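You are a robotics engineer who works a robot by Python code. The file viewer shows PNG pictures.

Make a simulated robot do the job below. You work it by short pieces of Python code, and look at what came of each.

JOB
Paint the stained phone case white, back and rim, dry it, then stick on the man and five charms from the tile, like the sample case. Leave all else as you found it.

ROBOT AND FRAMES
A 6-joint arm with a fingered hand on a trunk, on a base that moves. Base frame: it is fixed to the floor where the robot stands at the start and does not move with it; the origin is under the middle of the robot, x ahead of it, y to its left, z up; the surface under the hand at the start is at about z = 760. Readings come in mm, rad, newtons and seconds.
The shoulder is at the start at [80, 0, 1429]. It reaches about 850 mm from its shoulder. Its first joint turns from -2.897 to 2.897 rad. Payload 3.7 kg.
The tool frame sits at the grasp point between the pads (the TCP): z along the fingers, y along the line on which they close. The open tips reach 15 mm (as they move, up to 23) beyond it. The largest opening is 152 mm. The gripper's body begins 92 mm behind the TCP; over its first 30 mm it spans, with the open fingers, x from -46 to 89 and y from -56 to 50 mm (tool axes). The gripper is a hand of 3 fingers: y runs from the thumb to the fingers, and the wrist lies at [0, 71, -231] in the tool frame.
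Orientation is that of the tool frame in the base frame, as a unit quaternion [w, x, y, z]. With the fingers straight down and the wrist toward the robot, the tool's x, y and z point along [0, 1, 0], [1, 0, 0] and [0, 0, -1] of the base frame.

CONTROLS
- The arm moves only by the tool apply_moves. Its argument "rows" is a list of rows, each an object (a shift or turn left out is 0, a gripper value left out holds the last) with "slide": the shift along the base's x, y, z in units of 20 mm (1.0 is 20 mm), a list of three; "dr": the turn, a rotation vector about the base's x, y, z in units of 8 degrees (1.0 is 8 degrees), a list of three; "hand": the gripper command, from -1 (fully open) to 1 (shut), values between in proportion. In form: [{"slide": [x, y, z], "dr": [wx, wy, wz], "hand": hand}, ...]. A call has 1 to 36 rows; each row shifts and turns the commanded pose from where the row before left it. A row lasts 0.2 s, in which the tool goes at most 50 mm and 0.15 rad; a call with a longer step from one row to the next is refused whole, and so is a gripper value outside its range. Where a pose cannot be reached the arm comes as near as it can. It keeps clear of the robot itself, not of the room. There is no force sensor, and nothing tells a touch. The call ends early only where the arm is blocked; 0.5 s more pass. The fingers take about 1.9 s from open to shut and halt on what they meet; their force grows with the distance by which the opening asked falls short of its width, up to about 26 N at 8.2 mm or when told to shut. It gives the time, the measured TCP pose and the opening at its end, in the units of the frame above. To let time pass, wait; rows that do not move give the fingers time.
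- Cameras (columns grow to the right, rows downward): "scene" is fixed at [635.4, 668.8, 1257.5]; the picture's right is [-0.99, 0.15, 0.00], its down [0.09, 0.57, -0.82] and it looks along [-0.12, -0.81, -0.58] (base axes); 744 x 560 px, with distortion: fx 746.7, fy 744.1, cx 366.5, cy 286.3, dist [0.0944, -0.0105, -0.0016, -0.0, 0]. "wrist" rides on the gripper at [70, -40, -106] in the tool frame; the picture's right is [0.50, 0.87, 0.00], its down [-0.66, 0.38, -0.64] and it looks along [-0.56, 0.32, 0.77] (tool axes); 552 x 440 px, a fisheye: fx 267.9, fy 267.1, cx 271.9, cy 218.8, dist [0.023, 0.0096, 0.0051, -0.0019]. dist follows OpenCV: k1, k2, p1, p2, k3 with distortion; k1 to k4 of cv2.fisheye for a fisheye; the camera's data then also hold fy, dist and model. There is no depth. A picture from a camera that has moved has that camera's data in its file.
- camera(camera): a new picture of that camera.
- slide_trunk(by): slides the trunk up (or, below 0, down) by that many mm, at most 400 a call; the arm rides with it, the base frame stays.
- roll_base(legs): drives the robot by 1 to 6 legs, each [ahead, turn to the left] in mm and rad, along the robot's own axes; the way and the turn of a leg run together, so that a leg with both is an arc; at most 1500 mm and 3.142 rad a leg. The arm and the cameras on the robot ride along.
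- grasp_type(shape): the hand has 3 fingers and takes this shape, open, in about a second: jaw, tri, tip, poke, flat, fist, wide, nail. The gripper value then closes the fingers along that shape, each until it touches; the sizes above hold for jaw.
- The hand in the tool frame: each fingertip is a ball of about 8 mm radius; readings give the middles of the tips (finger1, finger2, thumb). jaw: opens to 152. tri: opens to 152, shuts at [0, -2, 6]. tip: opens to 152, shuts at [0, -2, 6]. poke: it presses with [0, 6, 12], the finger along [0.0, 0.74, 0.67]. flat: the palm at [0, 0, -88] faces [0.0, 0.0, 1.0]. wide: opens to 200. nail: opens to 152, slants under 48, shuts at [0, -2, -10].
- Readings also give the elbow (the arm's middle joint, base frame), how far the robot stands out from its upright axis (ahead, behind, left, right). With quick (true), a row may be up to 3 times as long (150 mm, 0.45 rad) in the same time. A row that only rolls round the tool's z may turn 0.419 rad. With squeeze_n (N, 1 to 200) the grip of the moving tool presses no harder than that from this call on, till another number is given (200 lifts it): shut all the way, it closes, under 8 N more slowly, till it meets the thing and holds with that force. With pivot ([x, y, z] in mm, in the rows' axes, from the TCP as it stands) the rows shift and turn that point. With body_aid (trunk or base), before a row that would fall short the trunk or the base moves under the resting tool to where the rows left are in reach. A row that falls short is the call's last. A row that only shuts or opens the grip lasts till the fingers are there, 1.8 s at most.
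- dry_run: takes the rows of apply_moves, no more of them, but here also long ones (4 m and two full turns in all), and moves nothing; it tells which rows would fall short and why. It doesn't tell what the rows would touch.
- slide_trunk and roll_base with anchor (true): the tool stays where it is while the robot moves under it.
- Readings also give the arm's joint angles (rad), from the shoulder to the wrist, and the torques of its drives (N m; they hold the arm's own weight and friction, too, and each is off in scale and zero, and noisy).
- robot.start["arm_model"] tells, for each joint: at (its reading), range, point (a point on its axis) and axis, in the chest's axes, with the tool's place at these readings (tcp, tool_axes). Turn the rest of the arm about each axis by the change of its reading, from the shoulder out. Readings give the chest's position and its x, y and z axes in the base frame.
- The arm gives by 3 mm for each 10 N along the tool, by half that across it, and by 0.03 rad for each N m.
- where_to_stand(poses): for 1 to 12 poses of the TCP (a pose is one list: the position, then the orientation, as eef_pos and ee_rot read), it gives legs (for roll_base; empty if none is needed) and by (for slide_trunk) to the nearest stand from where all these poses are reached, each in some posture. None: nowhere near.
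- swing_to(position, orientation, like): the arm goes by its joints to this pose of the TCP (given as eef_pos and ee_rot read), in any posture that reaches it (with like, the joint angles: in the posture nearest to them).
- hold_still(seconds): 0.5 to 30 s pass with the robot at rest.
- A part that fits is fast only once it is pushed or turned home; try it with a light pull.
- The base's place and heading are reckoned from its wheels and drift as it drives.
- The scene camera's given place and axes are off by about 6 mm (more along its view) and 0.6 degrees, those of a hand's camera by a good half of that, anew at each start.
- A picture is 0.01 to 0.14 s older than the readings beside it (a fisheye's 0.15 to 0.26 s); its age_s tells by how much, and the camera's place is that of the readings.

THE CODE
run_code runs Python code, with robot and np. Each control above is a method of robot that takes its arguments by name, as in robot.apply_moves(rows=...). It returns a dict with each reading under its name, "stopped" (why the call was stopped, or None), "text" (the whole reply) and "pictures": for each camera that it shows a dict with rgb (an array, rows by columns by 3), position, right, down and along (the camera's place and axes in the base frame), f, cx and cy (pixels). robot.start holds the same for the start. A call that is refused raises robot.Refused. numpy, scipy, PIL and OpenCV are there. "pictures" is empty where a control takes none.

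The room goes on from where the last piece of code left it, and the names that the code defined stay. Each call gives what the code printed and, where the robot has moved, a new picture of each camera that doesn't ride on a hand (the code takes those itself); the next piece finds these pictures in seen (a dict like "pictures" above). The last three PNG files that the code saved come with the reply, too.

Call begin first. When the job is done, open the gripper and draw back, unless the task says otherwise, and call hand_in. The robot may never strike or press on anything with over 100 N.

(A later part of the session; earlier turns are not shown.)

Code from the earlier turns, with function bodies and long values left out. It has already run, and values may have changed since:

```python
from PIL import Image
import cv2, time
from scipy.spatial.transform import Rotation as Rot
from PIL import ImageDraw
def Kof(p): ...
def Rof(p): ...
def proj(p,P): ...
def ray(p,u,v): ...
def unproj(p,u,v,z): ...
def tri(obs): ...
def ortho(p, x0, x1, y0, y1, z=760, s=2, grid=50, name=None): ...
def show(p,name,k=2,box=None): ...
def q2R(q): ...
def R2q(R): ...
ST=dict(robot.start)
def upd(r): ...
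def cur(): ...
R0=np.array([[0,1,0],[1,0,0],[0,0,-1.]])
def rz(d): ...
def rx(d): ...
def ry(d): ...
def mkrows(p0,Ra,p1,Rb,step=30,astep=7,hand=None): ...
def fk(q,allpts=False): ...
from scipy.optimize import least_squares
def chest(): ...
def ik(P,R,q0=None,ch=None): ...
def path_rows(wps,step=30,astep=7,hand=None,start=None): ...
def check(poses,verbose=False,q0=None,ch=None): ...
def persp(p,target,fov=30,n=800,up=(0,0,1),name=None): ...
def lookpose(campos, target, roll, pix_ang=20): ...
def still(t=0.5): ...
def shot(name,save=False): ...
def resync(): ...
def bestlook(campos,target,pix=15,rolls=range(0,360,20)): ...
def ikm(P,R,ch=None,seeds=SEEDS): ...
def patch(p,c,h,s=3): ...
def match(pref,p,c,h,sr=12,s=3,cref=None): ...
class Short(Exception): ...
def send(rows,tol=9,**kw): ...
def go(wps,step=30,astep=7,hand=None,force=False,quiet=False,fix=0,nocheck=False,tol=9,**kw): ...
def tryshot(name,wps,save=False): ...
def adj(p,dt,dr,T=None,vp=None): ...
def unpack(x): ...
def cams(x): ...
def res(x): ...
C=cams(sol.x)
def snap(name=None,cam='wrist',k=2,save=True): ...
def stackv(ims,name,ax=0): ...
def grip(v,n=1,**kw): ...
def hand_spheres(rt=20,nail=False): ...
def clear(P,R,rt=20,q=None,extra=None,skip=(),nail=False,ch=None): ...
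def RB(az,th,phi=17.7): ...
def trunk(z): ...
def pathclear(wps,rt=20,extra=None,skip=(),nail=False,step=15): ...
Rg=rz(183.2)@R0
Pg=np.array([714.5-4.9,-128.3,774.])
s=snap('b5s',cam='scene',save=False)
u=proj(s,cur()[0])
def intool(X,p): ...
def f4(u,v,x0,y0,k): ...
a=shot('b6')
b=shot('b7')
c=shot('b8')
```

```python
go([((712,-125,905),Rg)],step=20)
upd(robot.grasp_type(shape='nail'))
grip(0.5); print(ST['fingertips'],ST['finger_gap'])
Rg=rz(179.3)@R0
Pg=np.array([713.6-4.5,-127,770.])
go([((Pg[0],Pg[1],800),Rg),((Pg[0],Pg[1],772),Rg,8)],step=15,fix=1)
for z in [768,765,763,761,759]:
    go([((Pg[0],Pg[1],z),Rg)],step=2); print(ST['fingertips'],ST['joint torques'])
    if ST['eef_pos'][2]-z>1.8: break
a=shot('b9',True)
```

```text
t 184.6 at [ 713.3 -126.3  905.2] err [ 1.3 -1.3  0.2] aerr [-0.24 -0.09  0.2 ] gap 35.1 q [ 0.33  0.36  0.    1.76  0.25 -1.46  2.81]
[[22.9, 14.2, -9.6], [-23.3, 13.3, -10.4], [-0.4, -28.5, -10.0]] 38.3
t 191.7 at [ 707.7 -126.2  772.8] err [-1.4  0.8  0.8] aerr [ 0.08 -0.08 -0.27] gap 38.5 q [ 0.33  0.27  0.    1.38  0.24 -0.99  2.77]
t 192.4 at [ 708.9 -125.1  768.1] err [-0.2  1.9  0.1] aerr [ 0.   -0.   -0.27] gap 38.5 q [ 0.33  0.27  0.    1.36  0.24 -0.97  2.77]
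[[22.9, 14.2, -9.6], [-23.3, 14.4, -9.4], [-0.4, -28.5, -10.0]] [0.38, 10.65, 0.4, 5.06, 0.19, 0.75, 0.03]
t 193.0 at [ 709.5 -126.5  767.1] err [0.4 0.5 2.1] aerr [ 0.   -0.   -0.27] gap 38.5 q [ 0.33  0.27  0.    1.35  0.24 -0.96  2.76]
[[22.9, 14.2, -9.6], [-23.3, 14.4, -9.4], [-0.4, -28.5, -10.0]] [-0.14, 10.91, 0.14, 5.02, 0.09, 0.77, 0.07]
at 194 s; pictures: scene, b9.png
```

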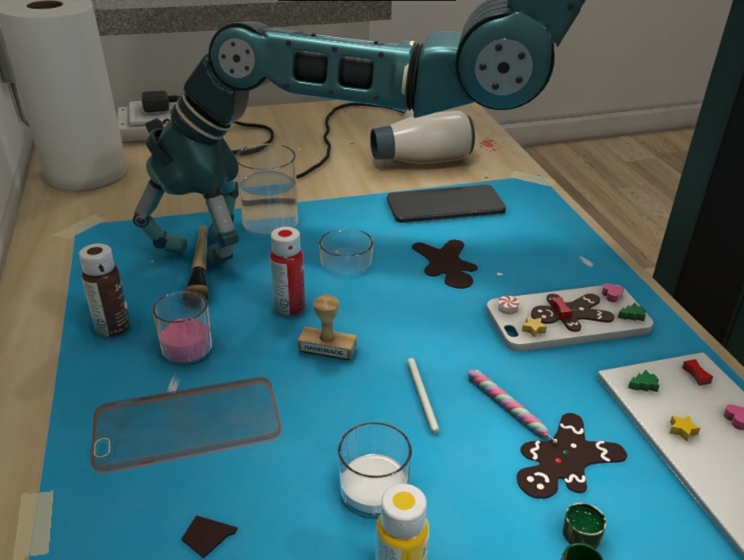

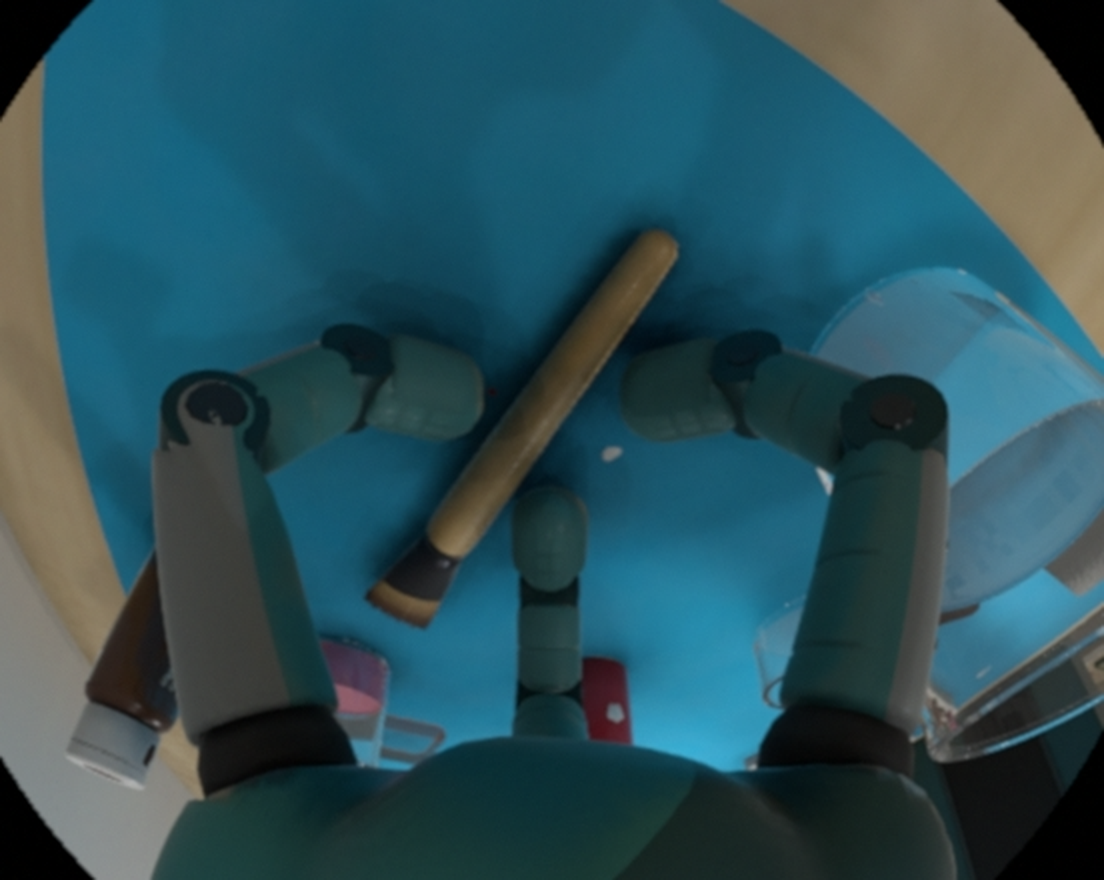

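```python
for z in [763,761.5,760,758.5,757,755.5]:
    go([((Pg[0],Pg[1],z),Rg)],step=2,quiet=True); print(z,ST['eef_pos'],ST['fingertips'],ST['joint torques'])
    if ST['joint torques'][1]<9.3: break
a=shot('b9',True)
```

```text
763 [709.9, -126.0, 765.2] [[22.9, 14.2, -9.6], [-23.3, 14.4, -9.4], [-0.4, -28.5, -10.0]] [0.04, 11.46, 0.55, 4.99, 0.15, 0.77, 0.02]
761.5 [708.0, -126.9, 762.7] [[22.9, 14.2, -9.6], [-23.3, 14.4, -9.4], [-0.4, -28.5, -10.0]] [0.51, 10.29, 0.51, 5.97, 0.22, 0.8, 0.09]
760 [708.8, -126.9, 760.9] [[22.9, 14.2, -9.6], [-23.3, 14.4, -9.4], [-0.4, -28.5, -10.0]] [0.28, 10.81, 0.9, 4.94, 0.17, 0.81, 0.07]
758.5 [708.5, -126.4, 759.9] [[22.9, 14.2, -9.6], [-23.3, 14.4, -9.4], [-0.4, -28.5, -10.0]] [0.46, 10.89, 0.68, 5.05, 0.18, 0.79, 0.0]
757 [708.9, -126.1, 759.5] [[22.9, 14.2, -9.6], [-23.3, 14.4, -9.4], [-0.4, -28.5, -10.0]] [0.68, 10.56, 0.91, 5.65, 0.2, 0.66, 0.03]
755.5 [709.0, -126.1, 759.2] [[22.9, 14.2, -9.6], [-23.3, 14.4, -9.4], [-0.4, -28.5, -10.0]] [0.59, 10.23, 0.64, 4.57, 0.06, 0.74, -0.01]
at 197 s; pictures: scene, b9.png
```

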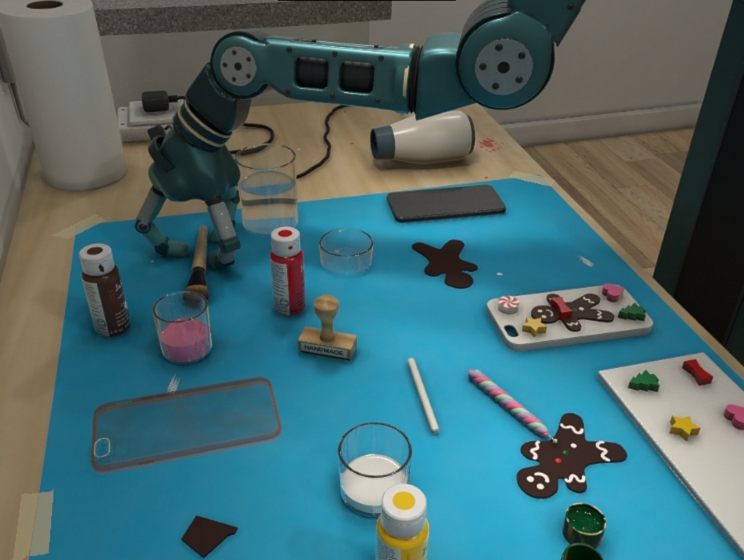

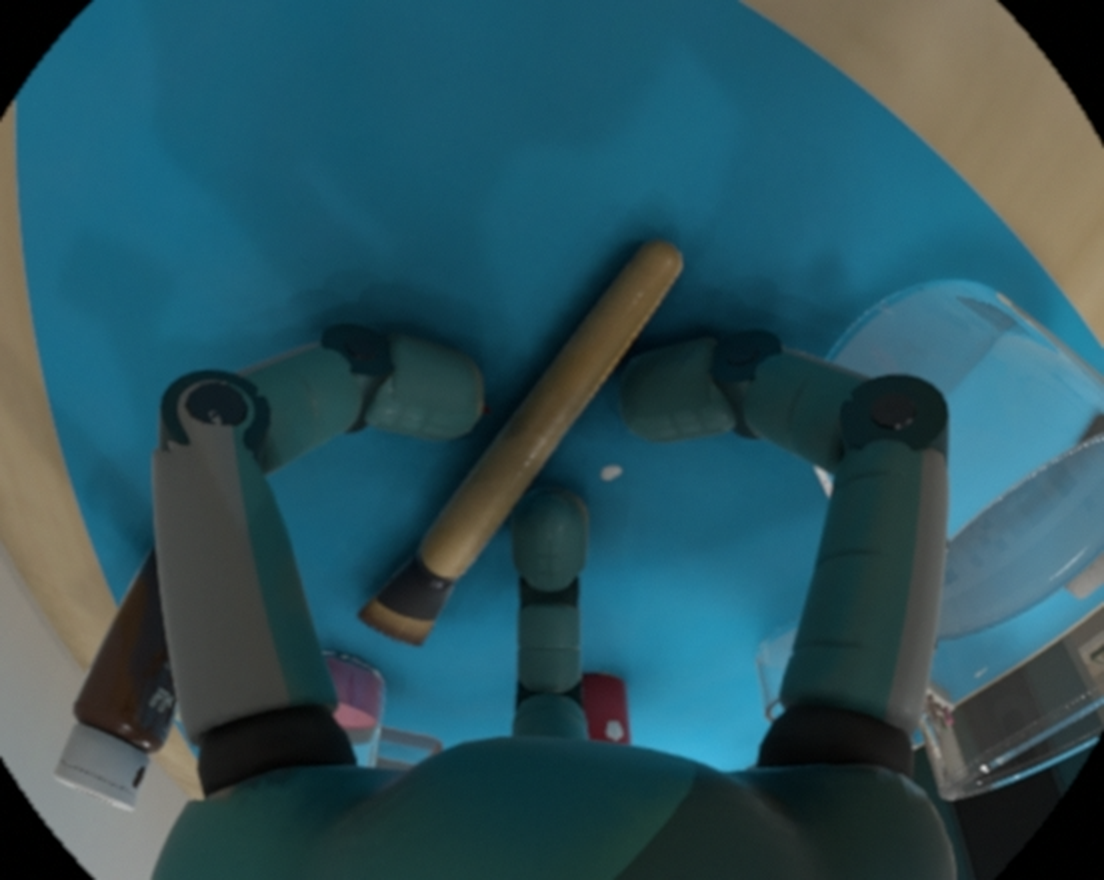

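```python
go([((Pg[0],Pg[1],757),Rg)],step=2)
grip(1,squeeze_n=5); grip(1,2); print(ST['finger_gap'],ST['fingertips'],ST['eef_pos'])
a=shot('b10')
go([((Pg[0],Pg[1],775),Rg)],step=8); print(ST['finger_gap'],ST['fingertips'])
b=shot('b11')
stackv([a['rgb'][80:340,130:430],b['rgb'][80:340,130:430]],'o.png',1); Image.open('o.png').resize((1500,650),Image.LANCZOS).save('o.png')
```

```text
t 197.5 at [ 708.5 -127.7  758.5] err [-0.6 -0.7  1.5] aerr [ 0.08 -0.08 -0.27] gap 38.2 q [ 0.33  0.27  0.    1.32  0.25 -0.94  2.75]
15.5 [[13.9, 7.9, -10.2], [-10.3, 6.7, -9.3], [0.5, -20.4, -8.6]] [707.9, -127.4, 758.7]
t 200.7 at [ 708.9 -127.5  776.9] err [-0.2 -0.5  1.9] aerr [ 0.   -0.   -0.27] gap 13.8 q [ 0.33  0.27  0.    1.4   0.24 -1.    2.77]
13.8 [[11.0, 5.4, -10.9], [-8.6, 4.7, -9.6], [-0.7, -18.8, -9.6]]
at 201 s; pictures: scene, o.png
```

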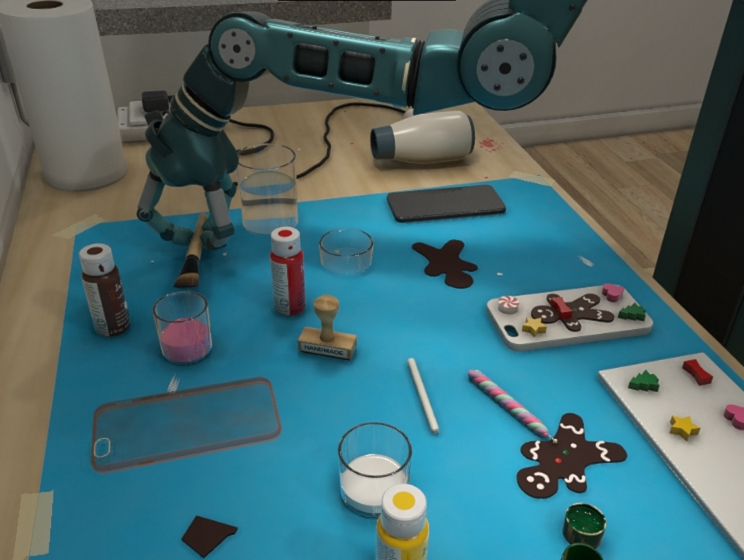

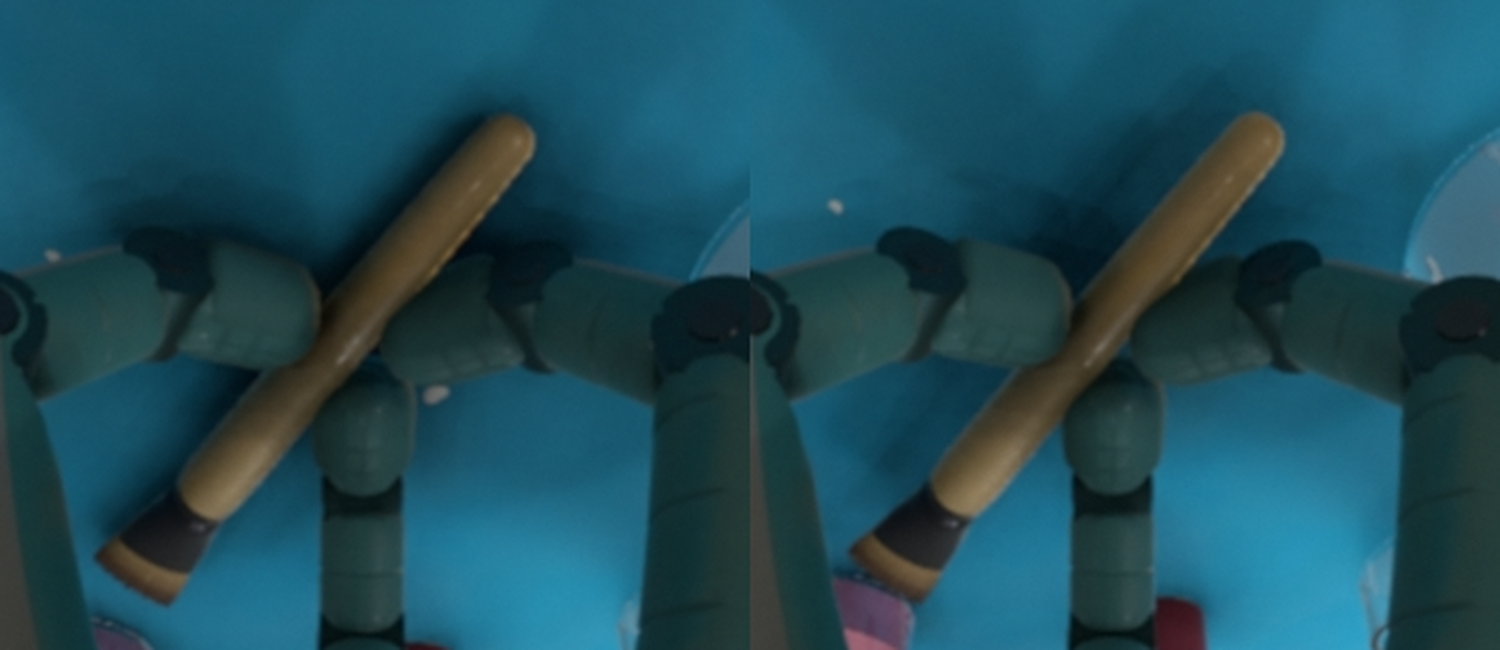

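```python
grip(1,3,squeeze_n=12); still(1); print(ST['finger_gap'],ST['fingertips'])
a=shot('b12')
still(4); print(ST['finger_gap'],ST['fingertips'])
b=shot('b13')
stackv([a['rgb'][80:340,130:430],b['rgb'][80:340,130:430]],'o.png',1); Image.open('o.png').resize((1500,650),Image.LANCZOS).save('o.png')
```

```text
12.7 [[8.9, 4.1, -11.9], [-7.3, 4.8, -10.7], [0.2, -19.0, -10.6]]
12.8 [[8.7, 4.9, -10.6], [-7.3, 4.8, -10.7], [-0.4, -18.1, -10.2]]
at 208 s; pictures: scene, o.png
```

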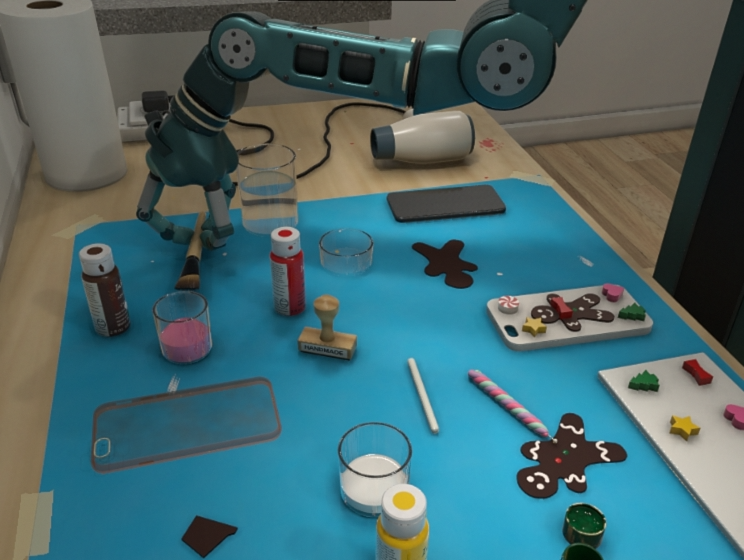

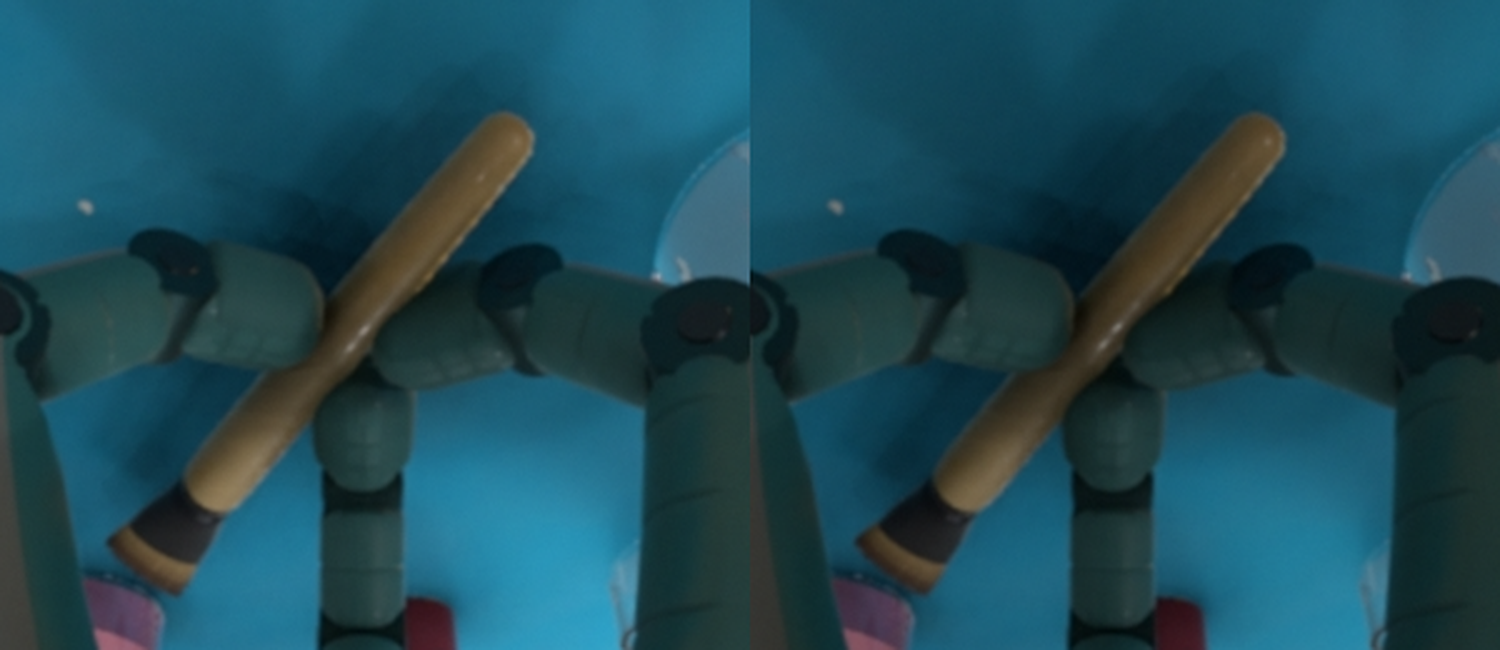

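```python
go([((Pg[0],Pg[1],905),Rg)],step=15)
go([((720,60,930),rz(-135)@R0),((715,190,890),RB(-10,60,0))],step=20,astep=5)
a=shot('b14'); s=snap('b14s',cam='scene',save=False); print(ST['finger_gap'],ST['fingertips'])
u=proj(s,cur()[0]);X0,Y0=int(u[0])-90,int(u[1])-90
show(s,'o.png',4,(X0,Y0,X0+240,Y0+240)); print(X0,Y0)
show(a,'o2.png',4,(140,80,380,340))
```

```text
t 210.7 at [ 709.  -128.7  906.4] err [-0.1 -1.7  1.4] aerr [-0.   -0.16 -0.27] gap 12.7 q [ 0.33  0.34  0.    1.78  0.2  -1.45  2.88]
t 215.9 at [712.3 190.  890.4] err [-2.7  0.   0.4] aerr [ 0.05  0.02 -0.17] gap 12.6 q [-0.59 -0.05  0.    1.8   0.   -0.56  1.92]
12.6 [[9.0, 4.8, -11.7], [-9.0, 4.4, -10.6], [-0.4, -18.1, -10.2]]
79 236
at 216 s; pictures: scene, o.png, o2.png
```

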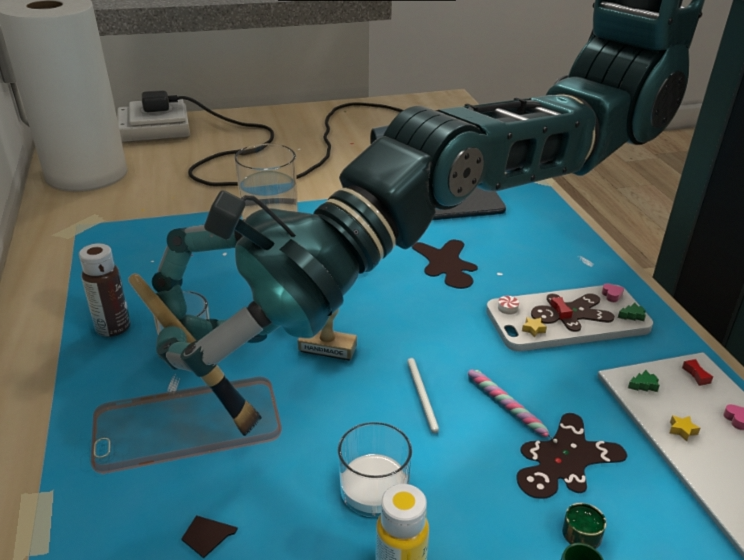

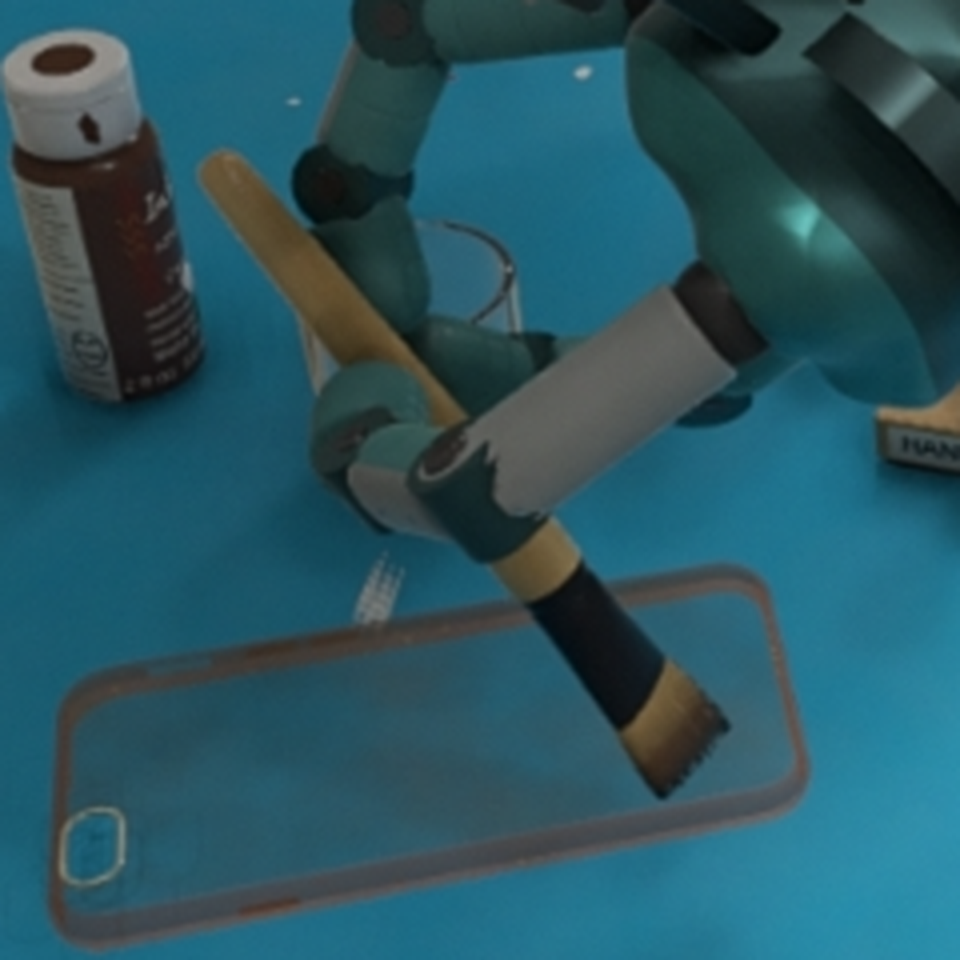

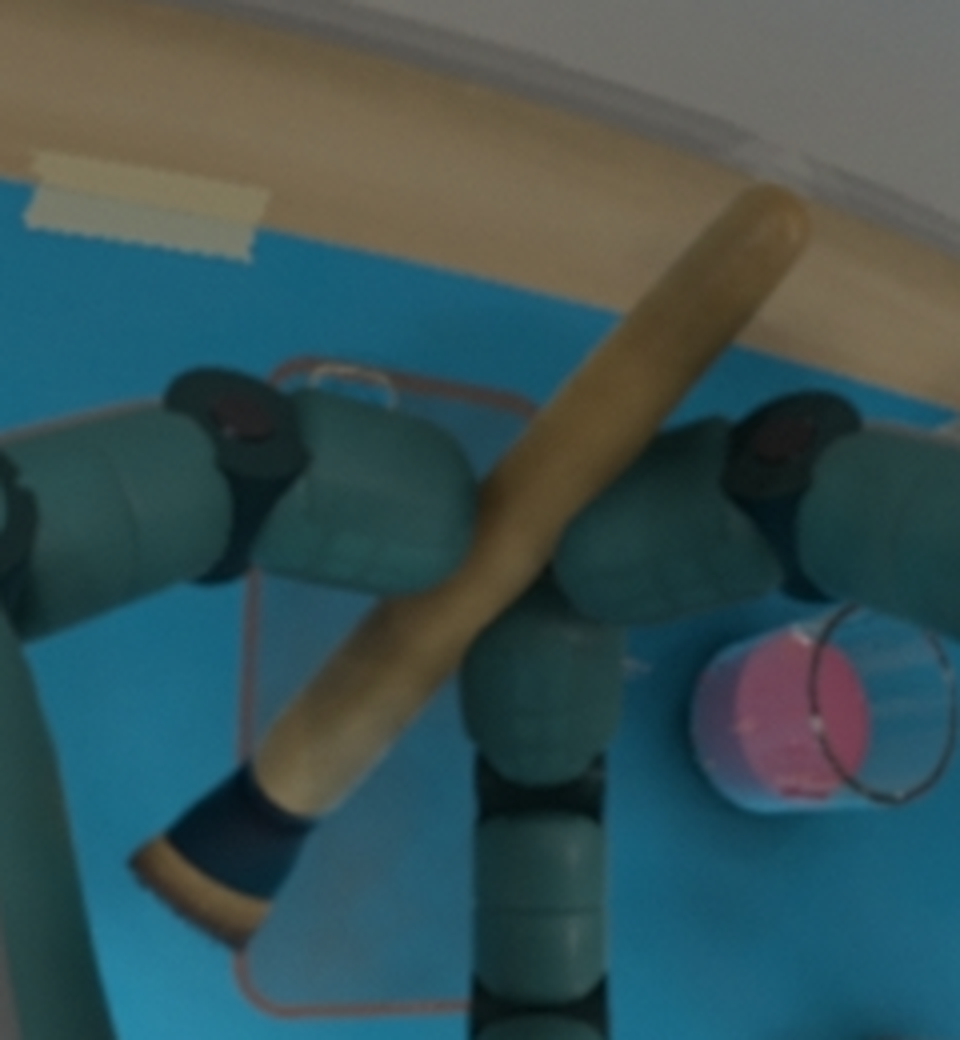

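```python
BP={}
for nm,(su,sv),(wu,wv) in [('end',(226,176),(770,222)),('short',(661,799),(127,863)),('long',(730,727),(238,950))]:
    X,e=tri([(s,*f4(su,sv,X0,Y0,4)),(a,*f4(wu,wv,140,80,4))]);BP[nm]=intool(X,a);print(nm,BP[nm],e)
TIP=(BP['short']+BP['long'])/2
print(TIP,np.linalg.norm(BP['short']-BP['long']),np.linalg.norm(TIP-BP['end']))
```

```text
end [48.83 -4.4  -8.87] [array([0.2, 0.1]), array([ 0.1, -0.4])]
short [-104.62  -27.66   -3.41] [array([ 0.5, -0.2]), array([-0.1, -0.5])]
long [-113.98   -1.68   -8.86] [array([ 0. , -0.1]), array([-0.2, -0.1])]
[-109.3   -14.67   -6.14] 28.150719126600674 158.48350616679986
at 216 s; pictures: none, as the robot has not moved
```

```python
def setbrush():
    global TIP,BF,BEX
    TIP=(BP['short']+BP['long'])/2
    x=BP['end']-TIP;x/=np.linalg.norm(x);e=BP['long']-BP['short'];y=e-x*(e@x);y/=np.linalg.norm(y)
    BF=np.stack([x,y,np.cross(x,y)],1)
    print('slant',np.degrees(np.arcsin(-(e@x)/np.linalg.norm(e))))
    BEX=np.array([list(TIP+x*d)+[r] for d,r in [(25,12),(45,10),(65,9),(90,8),(130,6),(158,6)]])
setbrush()
def bp(tip,az,th,phi=16.5):
    R=RB(az,th,phi)@BF.T
    return np.asarray(tip,float)-R@TIP,R
def tipnow():
    p,R=cur();return p+R@TIP
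def zoom(name,target,k=5,w=90,h=60,a=None):
    s=snap(cam='scene');u=proj(s,target);x0,y0=int(u[0])-w,int(u[1])-h
    return np.array(Image.fromarray(s['rgb']).crop((x0,y0,x0+2*w,y0+2*h)).resize((2*w*k,2*h*k),Image.LANCZOS))
def wz(p,k=4,box=(140,220,300,340)):
    I=Image.fromarray(p['rgb']).crop(box);return np.array(I.resize((I.width*k,I.height*k),Image.LANCZOS))
ims=[]
print(pathclear([bp((716,165,790),5.5,65),bp((716,165,765),5.5,65)],12,BEX,nail=True))
go([bp((716,165,790),5.5,65)],step=15,fix=1)
for z in [774,770,767,764]:
    go([bp((716,165,z),5.5,65)],step=3,quiet=True);a=shot('x');print(z,tipnow(),ST['fingertips'])
    ims.append(np.hstack([zoom('',(716,165,775),4,100,45),wz(a,3)]))
stackv(ims,'o.png')
```

```text
slant 15.579193600388981
((np.float64(56.6), 'pinkg', 14, array([767., 196., 858.])), np.float64(0.0), array([-0.21,  0.13,  0.  ,  1.5 ,  0.9 , -1.06,  0.6 ]))
t 218.9 at [767.2 196.4 884.1] err [0.16 0.66 1.1 ] aerr [-0.2   0.23 -0.49] gap 12.6 q [-0.22  0.13  0.    1.61  0.85 -1.11  0.7 ]
774 [715.02 167.07 774.22] [[9.0, 4.8, -11.7], [-9.0, 4.4, -10.6], [-0.4, -18.1, -10.2]]
770 [715.62 165.97 770.02] [[9.0, 4.8, -11.7], [-9.0, 4.4, -10.6], [-0.4, -18.1, -10.2]]
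767 [716.22 167.37 767.92] [[9.0, 4.8, -11.7], [-9.0, 4.4, -10.6], [-0.4, -18.1, -10.2]]
764 [715.48 166.95 764.61] [[9.0, 4.8, -11.7], [-7.7, 4.7, -11.9], [-0.3, -19.7, -11.2]]
at 225 s; pictures: scene, o.png
```

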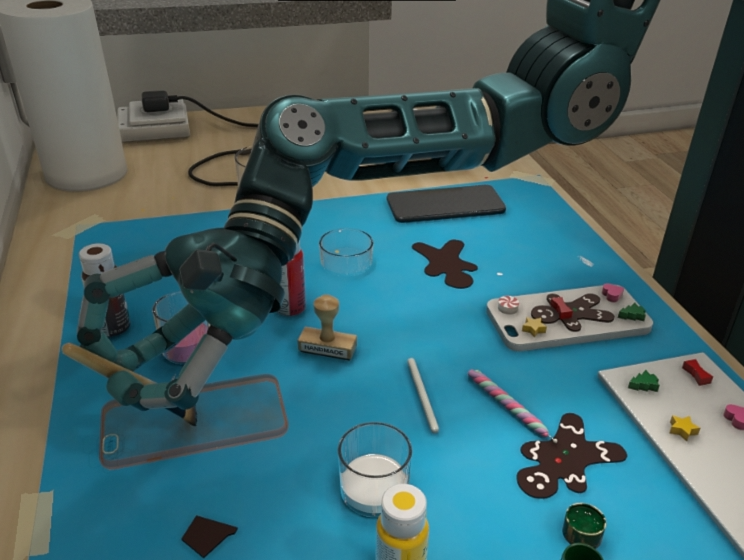

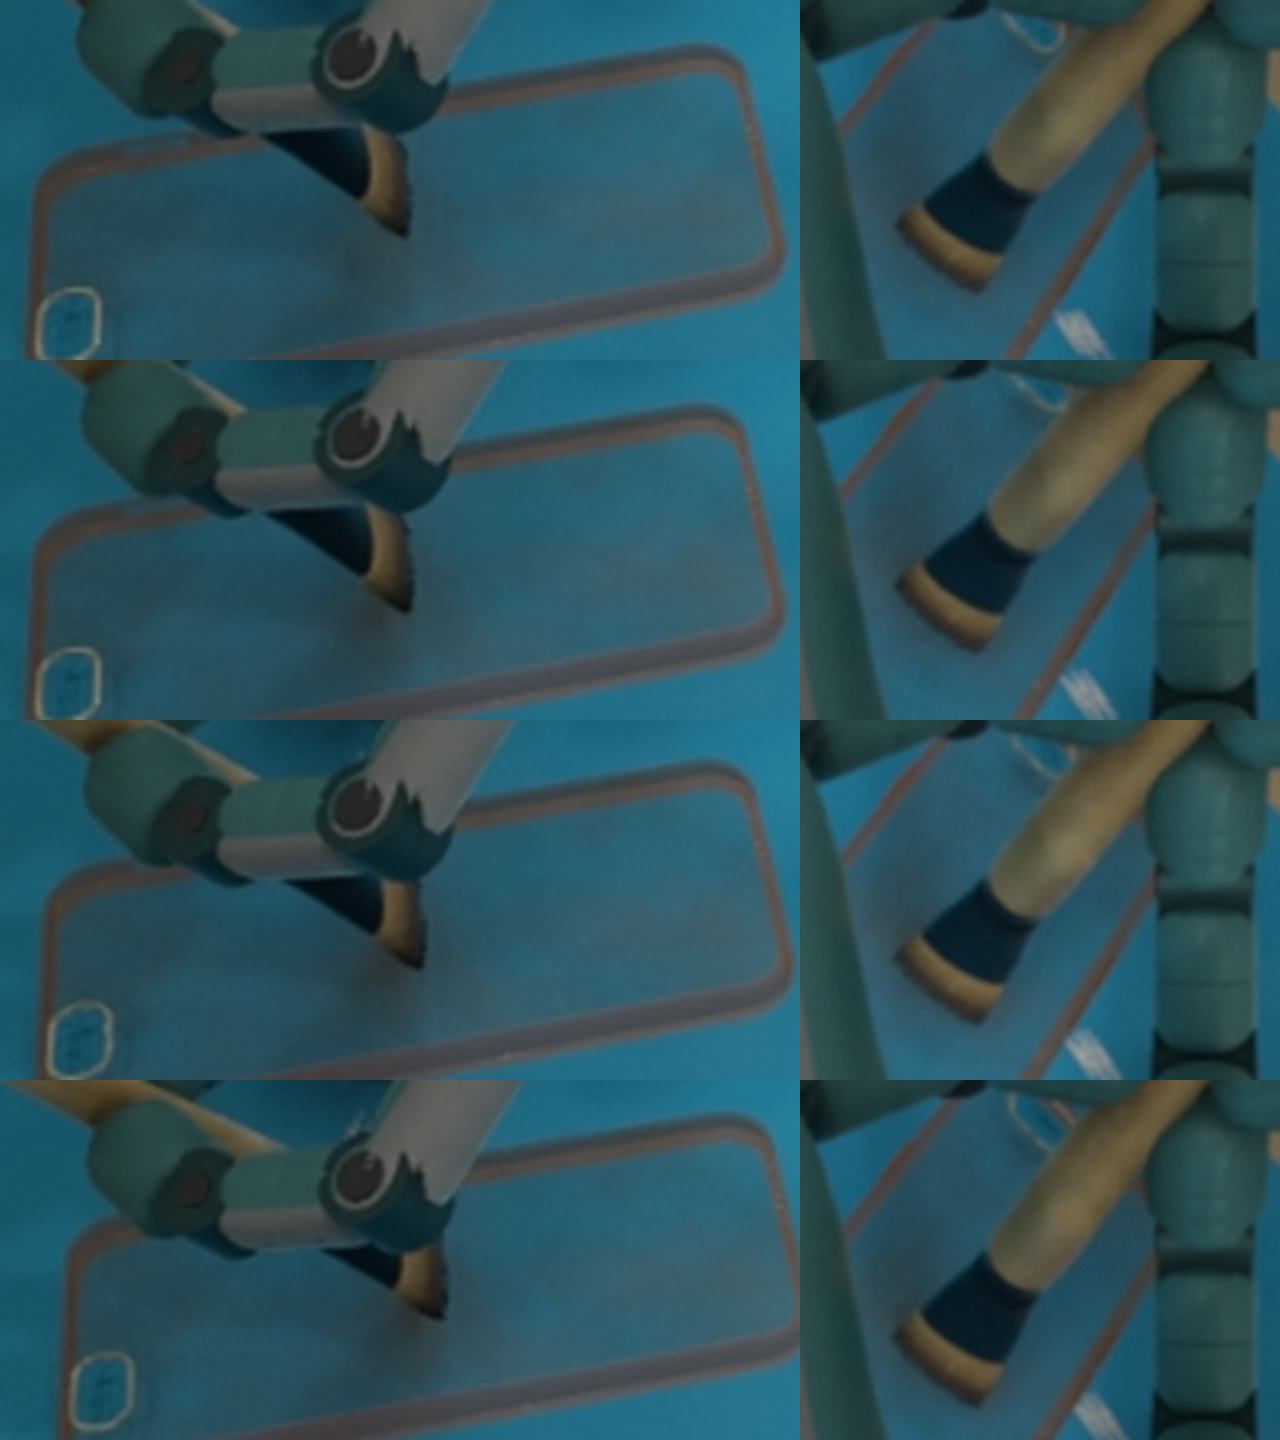

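```python
go([bp((716,165,790),5.5,65)],step=5)
a=shot('b15');s=snap('b15s',cam='scene',save=False)
u=proj(s,tipnow());X0,Y0=int(u[0])-150,int(u[1])-90
I=Image.fromarray(s['rgb']).crop((X0,Y0,X0+260,Y0+160)).resize((1300,800),Image.LANCZOS);D=ImageDraw.Draw(I)
p,R=cur()
for k in BP:
    v=(proj(s,p+R@BP[k])-[X0,Y0]+.5)*5;D.ellipse([v[0]-3,v[1]-3,v[0]+3,v[1]+3],outline=(255,0,0))
I.save('o.png');print(X0,Y0)
stackv([wz(C['b14'],5,(150,230,280,340)),wz(a,5,(150,230,280,340))],'o2.png',1)
```

```text
t 226.4 at [767.  196.8 882.9] err [-0.04  1.06 -0.1 ] aerr [-0.23  0.08 -0.37] gap 12.8 q [-0.22  0.13  0.    1.6   0.85 -1.11  0.69]
33 310
at 227 s; pictures: scene, o.png, o2.png
```

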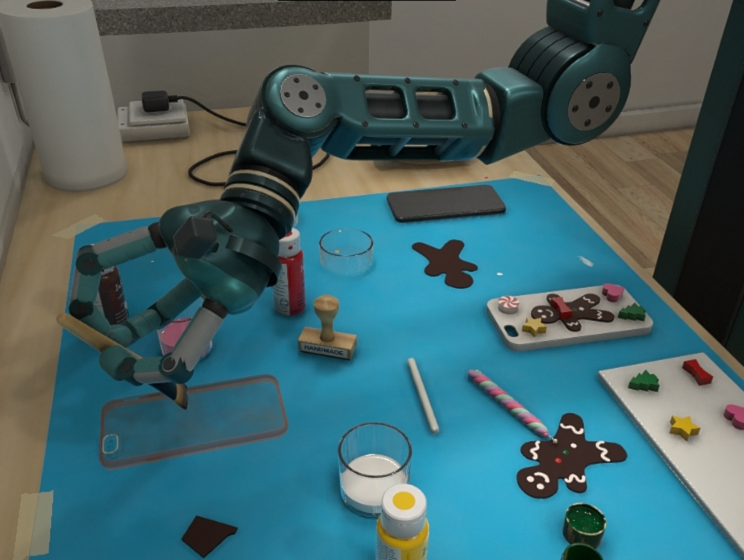

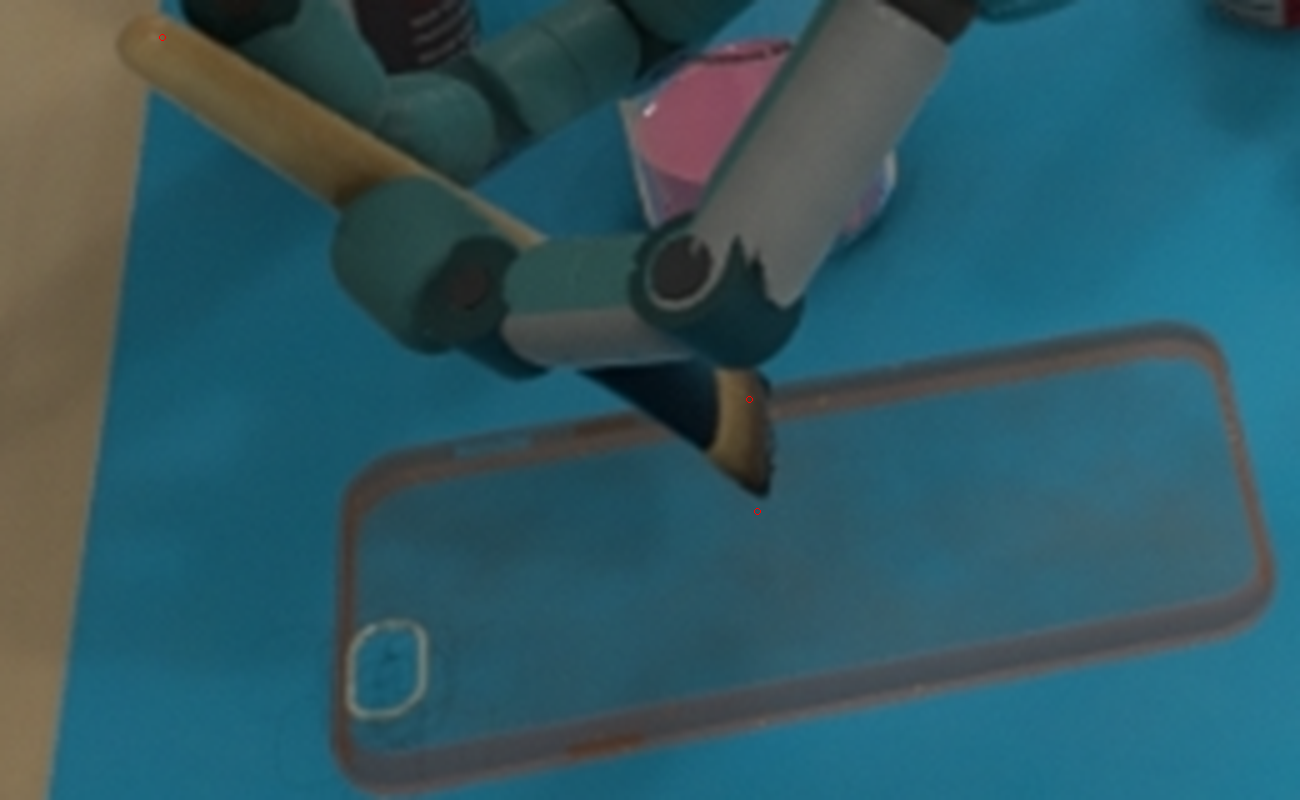

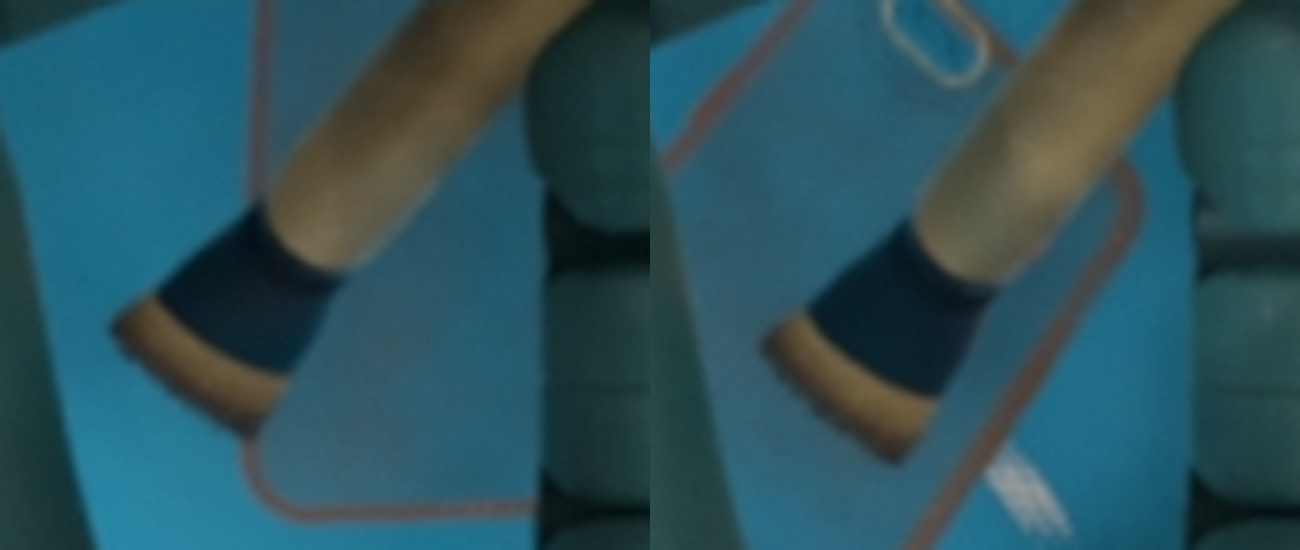

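```python
show(a,'o2.png',4,(140,80,380,340))
for nm,(su,sv),(wu,wv) in [('short',(767,496),(110,345)),('long',(768,380),(250,465))]:
    X,e=tri([(s,*f4(su,sv,X0,Y0,5)),(a,*f4(wu,wv,150,230,5))]);print(nm,BP[nm],intool(X,a),e)
for az in [10,25,40,55]:
    for th in [70,80,88]:
        line=''
        for phi in [0,8,16]:
            R=RB(az,th,phi);ax=R[:,0];off=-ax[:2]/ax[2]*17
            P,Rr=bp((562+off[0],264+off[1],767),az,th,phi);q,e=ik(P,Rr)
            c1=clear(P,Rr,12,q,None,(),True)
            line+=' | e%.0f q6 %.1f %s %s'%(e,q[5],c1[0],c1[1])
        print(az,th,line)
```

```text
short [-104.62  -27.66   -3.41] [-106.27  -25.05   -5.41] [array([-0.4, -0.2]), array([-0.4,  0.2])]
long [-113.98   -1.68   -8.86] [-116.9     1.82  -12.17] [array([-0.6, -0.2]), array([-0.6,  0.3])]
10 70  | e0 q6 -0.5 18.1 whiteg | e0 q6 -0.6 17.4 yellow | e0 q6 -0.7 6.2 yellow
10 80  | e0 q6 -0.4 18.3 whiteg | e0 q6 -0.4 20.8 whiteg | e0 q6 -0.4 12.2 yellow
10 88  | e0 q6 -0.4 17.9 whiteg | e0 q6 -0.3 19.6 whiteg | e0 q6 -0.2 15.3 yellow
25 70  | e0 q6 -1.0 18.1 whiteg | e0 q6 -1.0 20.2 yellow | e0 q6 -1.0 8.9 yellow
25 80  | e0 q6 -0.9 18.3 whiteg | e0 q6 -0.9 20.8 whiteg | e0 q6 -0.8 16.5 yellow
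25 88  | e0 q6 -0.9 17.9 whiteg | e0 q6 -0.8 19.6 whiteg | e0 q6 -0.7 21.9 whiteg
40 70  | e0 q6 -1.4 18.1 whiteg | e0 q6 -1.4 20.5 yellow | e0 q6 -1.3 13.5 yellow
40 80  | e0 q6 -1.4 18.3 whiteg | e0 q6 -1.3 20.8 whiteg | e0 q6 -1.3 23.7 whiteg
40 88  | e0 q6 -1.4 17.9 whiteg | e0 q6 -1.3 19.6 whiteg | e0 q6 -1.2 21.9 whiteg
55 70  | e0 q6 -1.7 18.1 whiteg | e0 q6 -1.7 20.8 whiteg | e0 q6 -1.6 23.3 yellow
55 80  | e0 q6 -1.7 18.3 whiteg | e0 q6 -1.6 20.8 whiteg | e0 q6 -1.6 23.7 whiteg
55 88  | e0 q6 -1.7 3.2 red | e0 q6 -1.7 19.6 whiteg | e0 q6 -1.6 21.9 whiteg
at 227 s; pictures: o2.png
```

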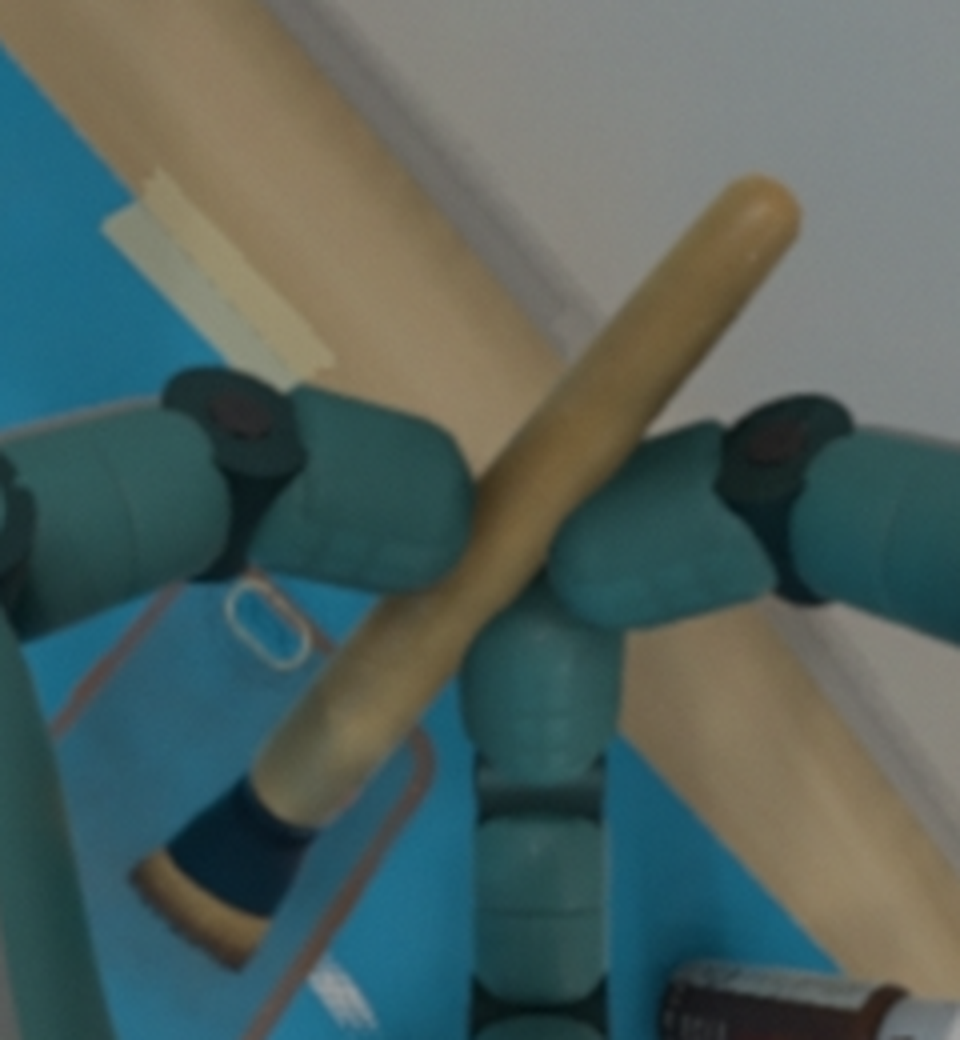

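```python
BP0={k:v.copy() for k,v in BP.items()}
G0=BP0['end']+(TIP-BP0['end'])*BP0['end'][0]/(BP0['end'][0]-TIP[0])
def toolcam(p):
    P,R=p['tcp'];q=dict(p);q['position']=R.T@(p['position']-P)
    for k in ['right','down','along']: q[k]=R.T@p[k]
    return q
TC=toolcam(C['b14'])
def ferrule(p):
    im=cv2.GaussianBlur(p['rgb'].astype(np.float32),(0,0),0.7)
    sub=im[255:335,168:245];v=sub.sum(2)
    ref=np.percentile(v,3)
    m=((v<ref+45)&(sub[...,2]>=sub[...,0]-3)).astype(np.uint8)
    m=cv2.morphologyEx(m,cv2.MORPH_OPEN,np.ones((5,5),np.uint8))
    n,lab,stt,cen=cv2.connectedComponentsWithStats(m)
    i=1+np.argmin(np.linalg.norm(cen[1:]-[31,35],axis=1)-0.03*stt[1:,4])
    return cen[i]+[168,255],stt[i,4]
F0,ar=ferrule(C['b14']);print(F0,ar,ferrule(C['b15']))
ax0=(TIP-G0)/np.linalg.norm(TIP-G0)
FP0=TIP-ax0*35
FOFF=F0-proj(TC,FP0)
def track(p,upd_=True):
    f,ar=ferrule(p)
    def rot(x): return Rot.from_rotvec([0,x[0],x[1]]).as_matrix()
    s_=least_squares(lambda x:proj(TC,G0+rot(x)@(FP0-G0))+FOFF-f,[0,0])
    Rr=rot(s_.x);new={k:G0+Rr@(v-G0) for k,v in BP0.items()}
    d=(new['short']+new['long'])/2-TIP
    print('ferrule',f,ar,'tip moved in hand',d)
    if upd_: BP.update(new);setbrush()
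    return d
track(C['b15']);print(BP)
GL=np.array([562,264.])
def dip_pose(z,az=28,th=80,phi=8):
    ax=RB(az,th,phi)[:,0];off=-ax[:2]/ax[2]*17
    b=np.array([GL[0]+off[0],GL[1]+off[1],767.])
    return bp(b+ax*(z-767)/ax[2]*0.5+[0,0,(z-767)*0.5],az,th,phi)
wp=[bp((700,175,830),5.5,70),dip_pose(830),dip_pose(800),dip_pose(768)]
print(pathclear(wp,12,BEX,skip=('whiteg',),nail=True))
go(wp[:2],step=20,fix=1);a=shot('x1');print(tipnow())
im1=np.hstack([zoom('',(562,264,810),4,80,60),wz(a,4,(130,220,290,340))])
go([dip_pose(795)],step=10);a=shot('x2');print(tipnow())
im2=np.hstack([zoom('',(562,264,810),4,80,60),wz(a,4,(130,220,290,340))])
stackv([im1,im2],'o.png')
```

```text
[199.06 288.68] 592 (array([199.56, 292.8 ]), np.int32(638))
ferrule [199.56 292.8 ] 638 tip moved in hand [-0.07  1.32 -4.32]
slant 15.579193600388992
{'end': array([48.86, -4.99, -6.94]), 'short': array([-104.95,  -26.4 ,   -7.55]), 'long': array([-113.78,   -0.31,  -13.36])}
((np.float64(27.8), 'yellow', 20, array([581., 282., 875.])), np.float64(0.0), array([-0.43, -0.25,  0.  ,  1.68,  1.39, -0.97, -0.02]))
t 230.6 at [584.8 289.8 936.1] err [ 1.02  0.94 -0.45] aerr [ 0.28 -0.11  0.03] gap 12.8 q [-0.46 -0.26  0.    1.93  1.24 -1.    0.26]
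[565.02 268.49 829.51]
t 232.3 at [584.2 286.  902.1] err [1.97 0.8  0.55] aerr [ 0.28 -0.11  0.03] gap 12.8 q [-0.44 -0.26  0.    1.79  1.32 -0.98  0.11]
[564.02 266.09 795.81]
at 233 s; pictures: scene, o.png
```

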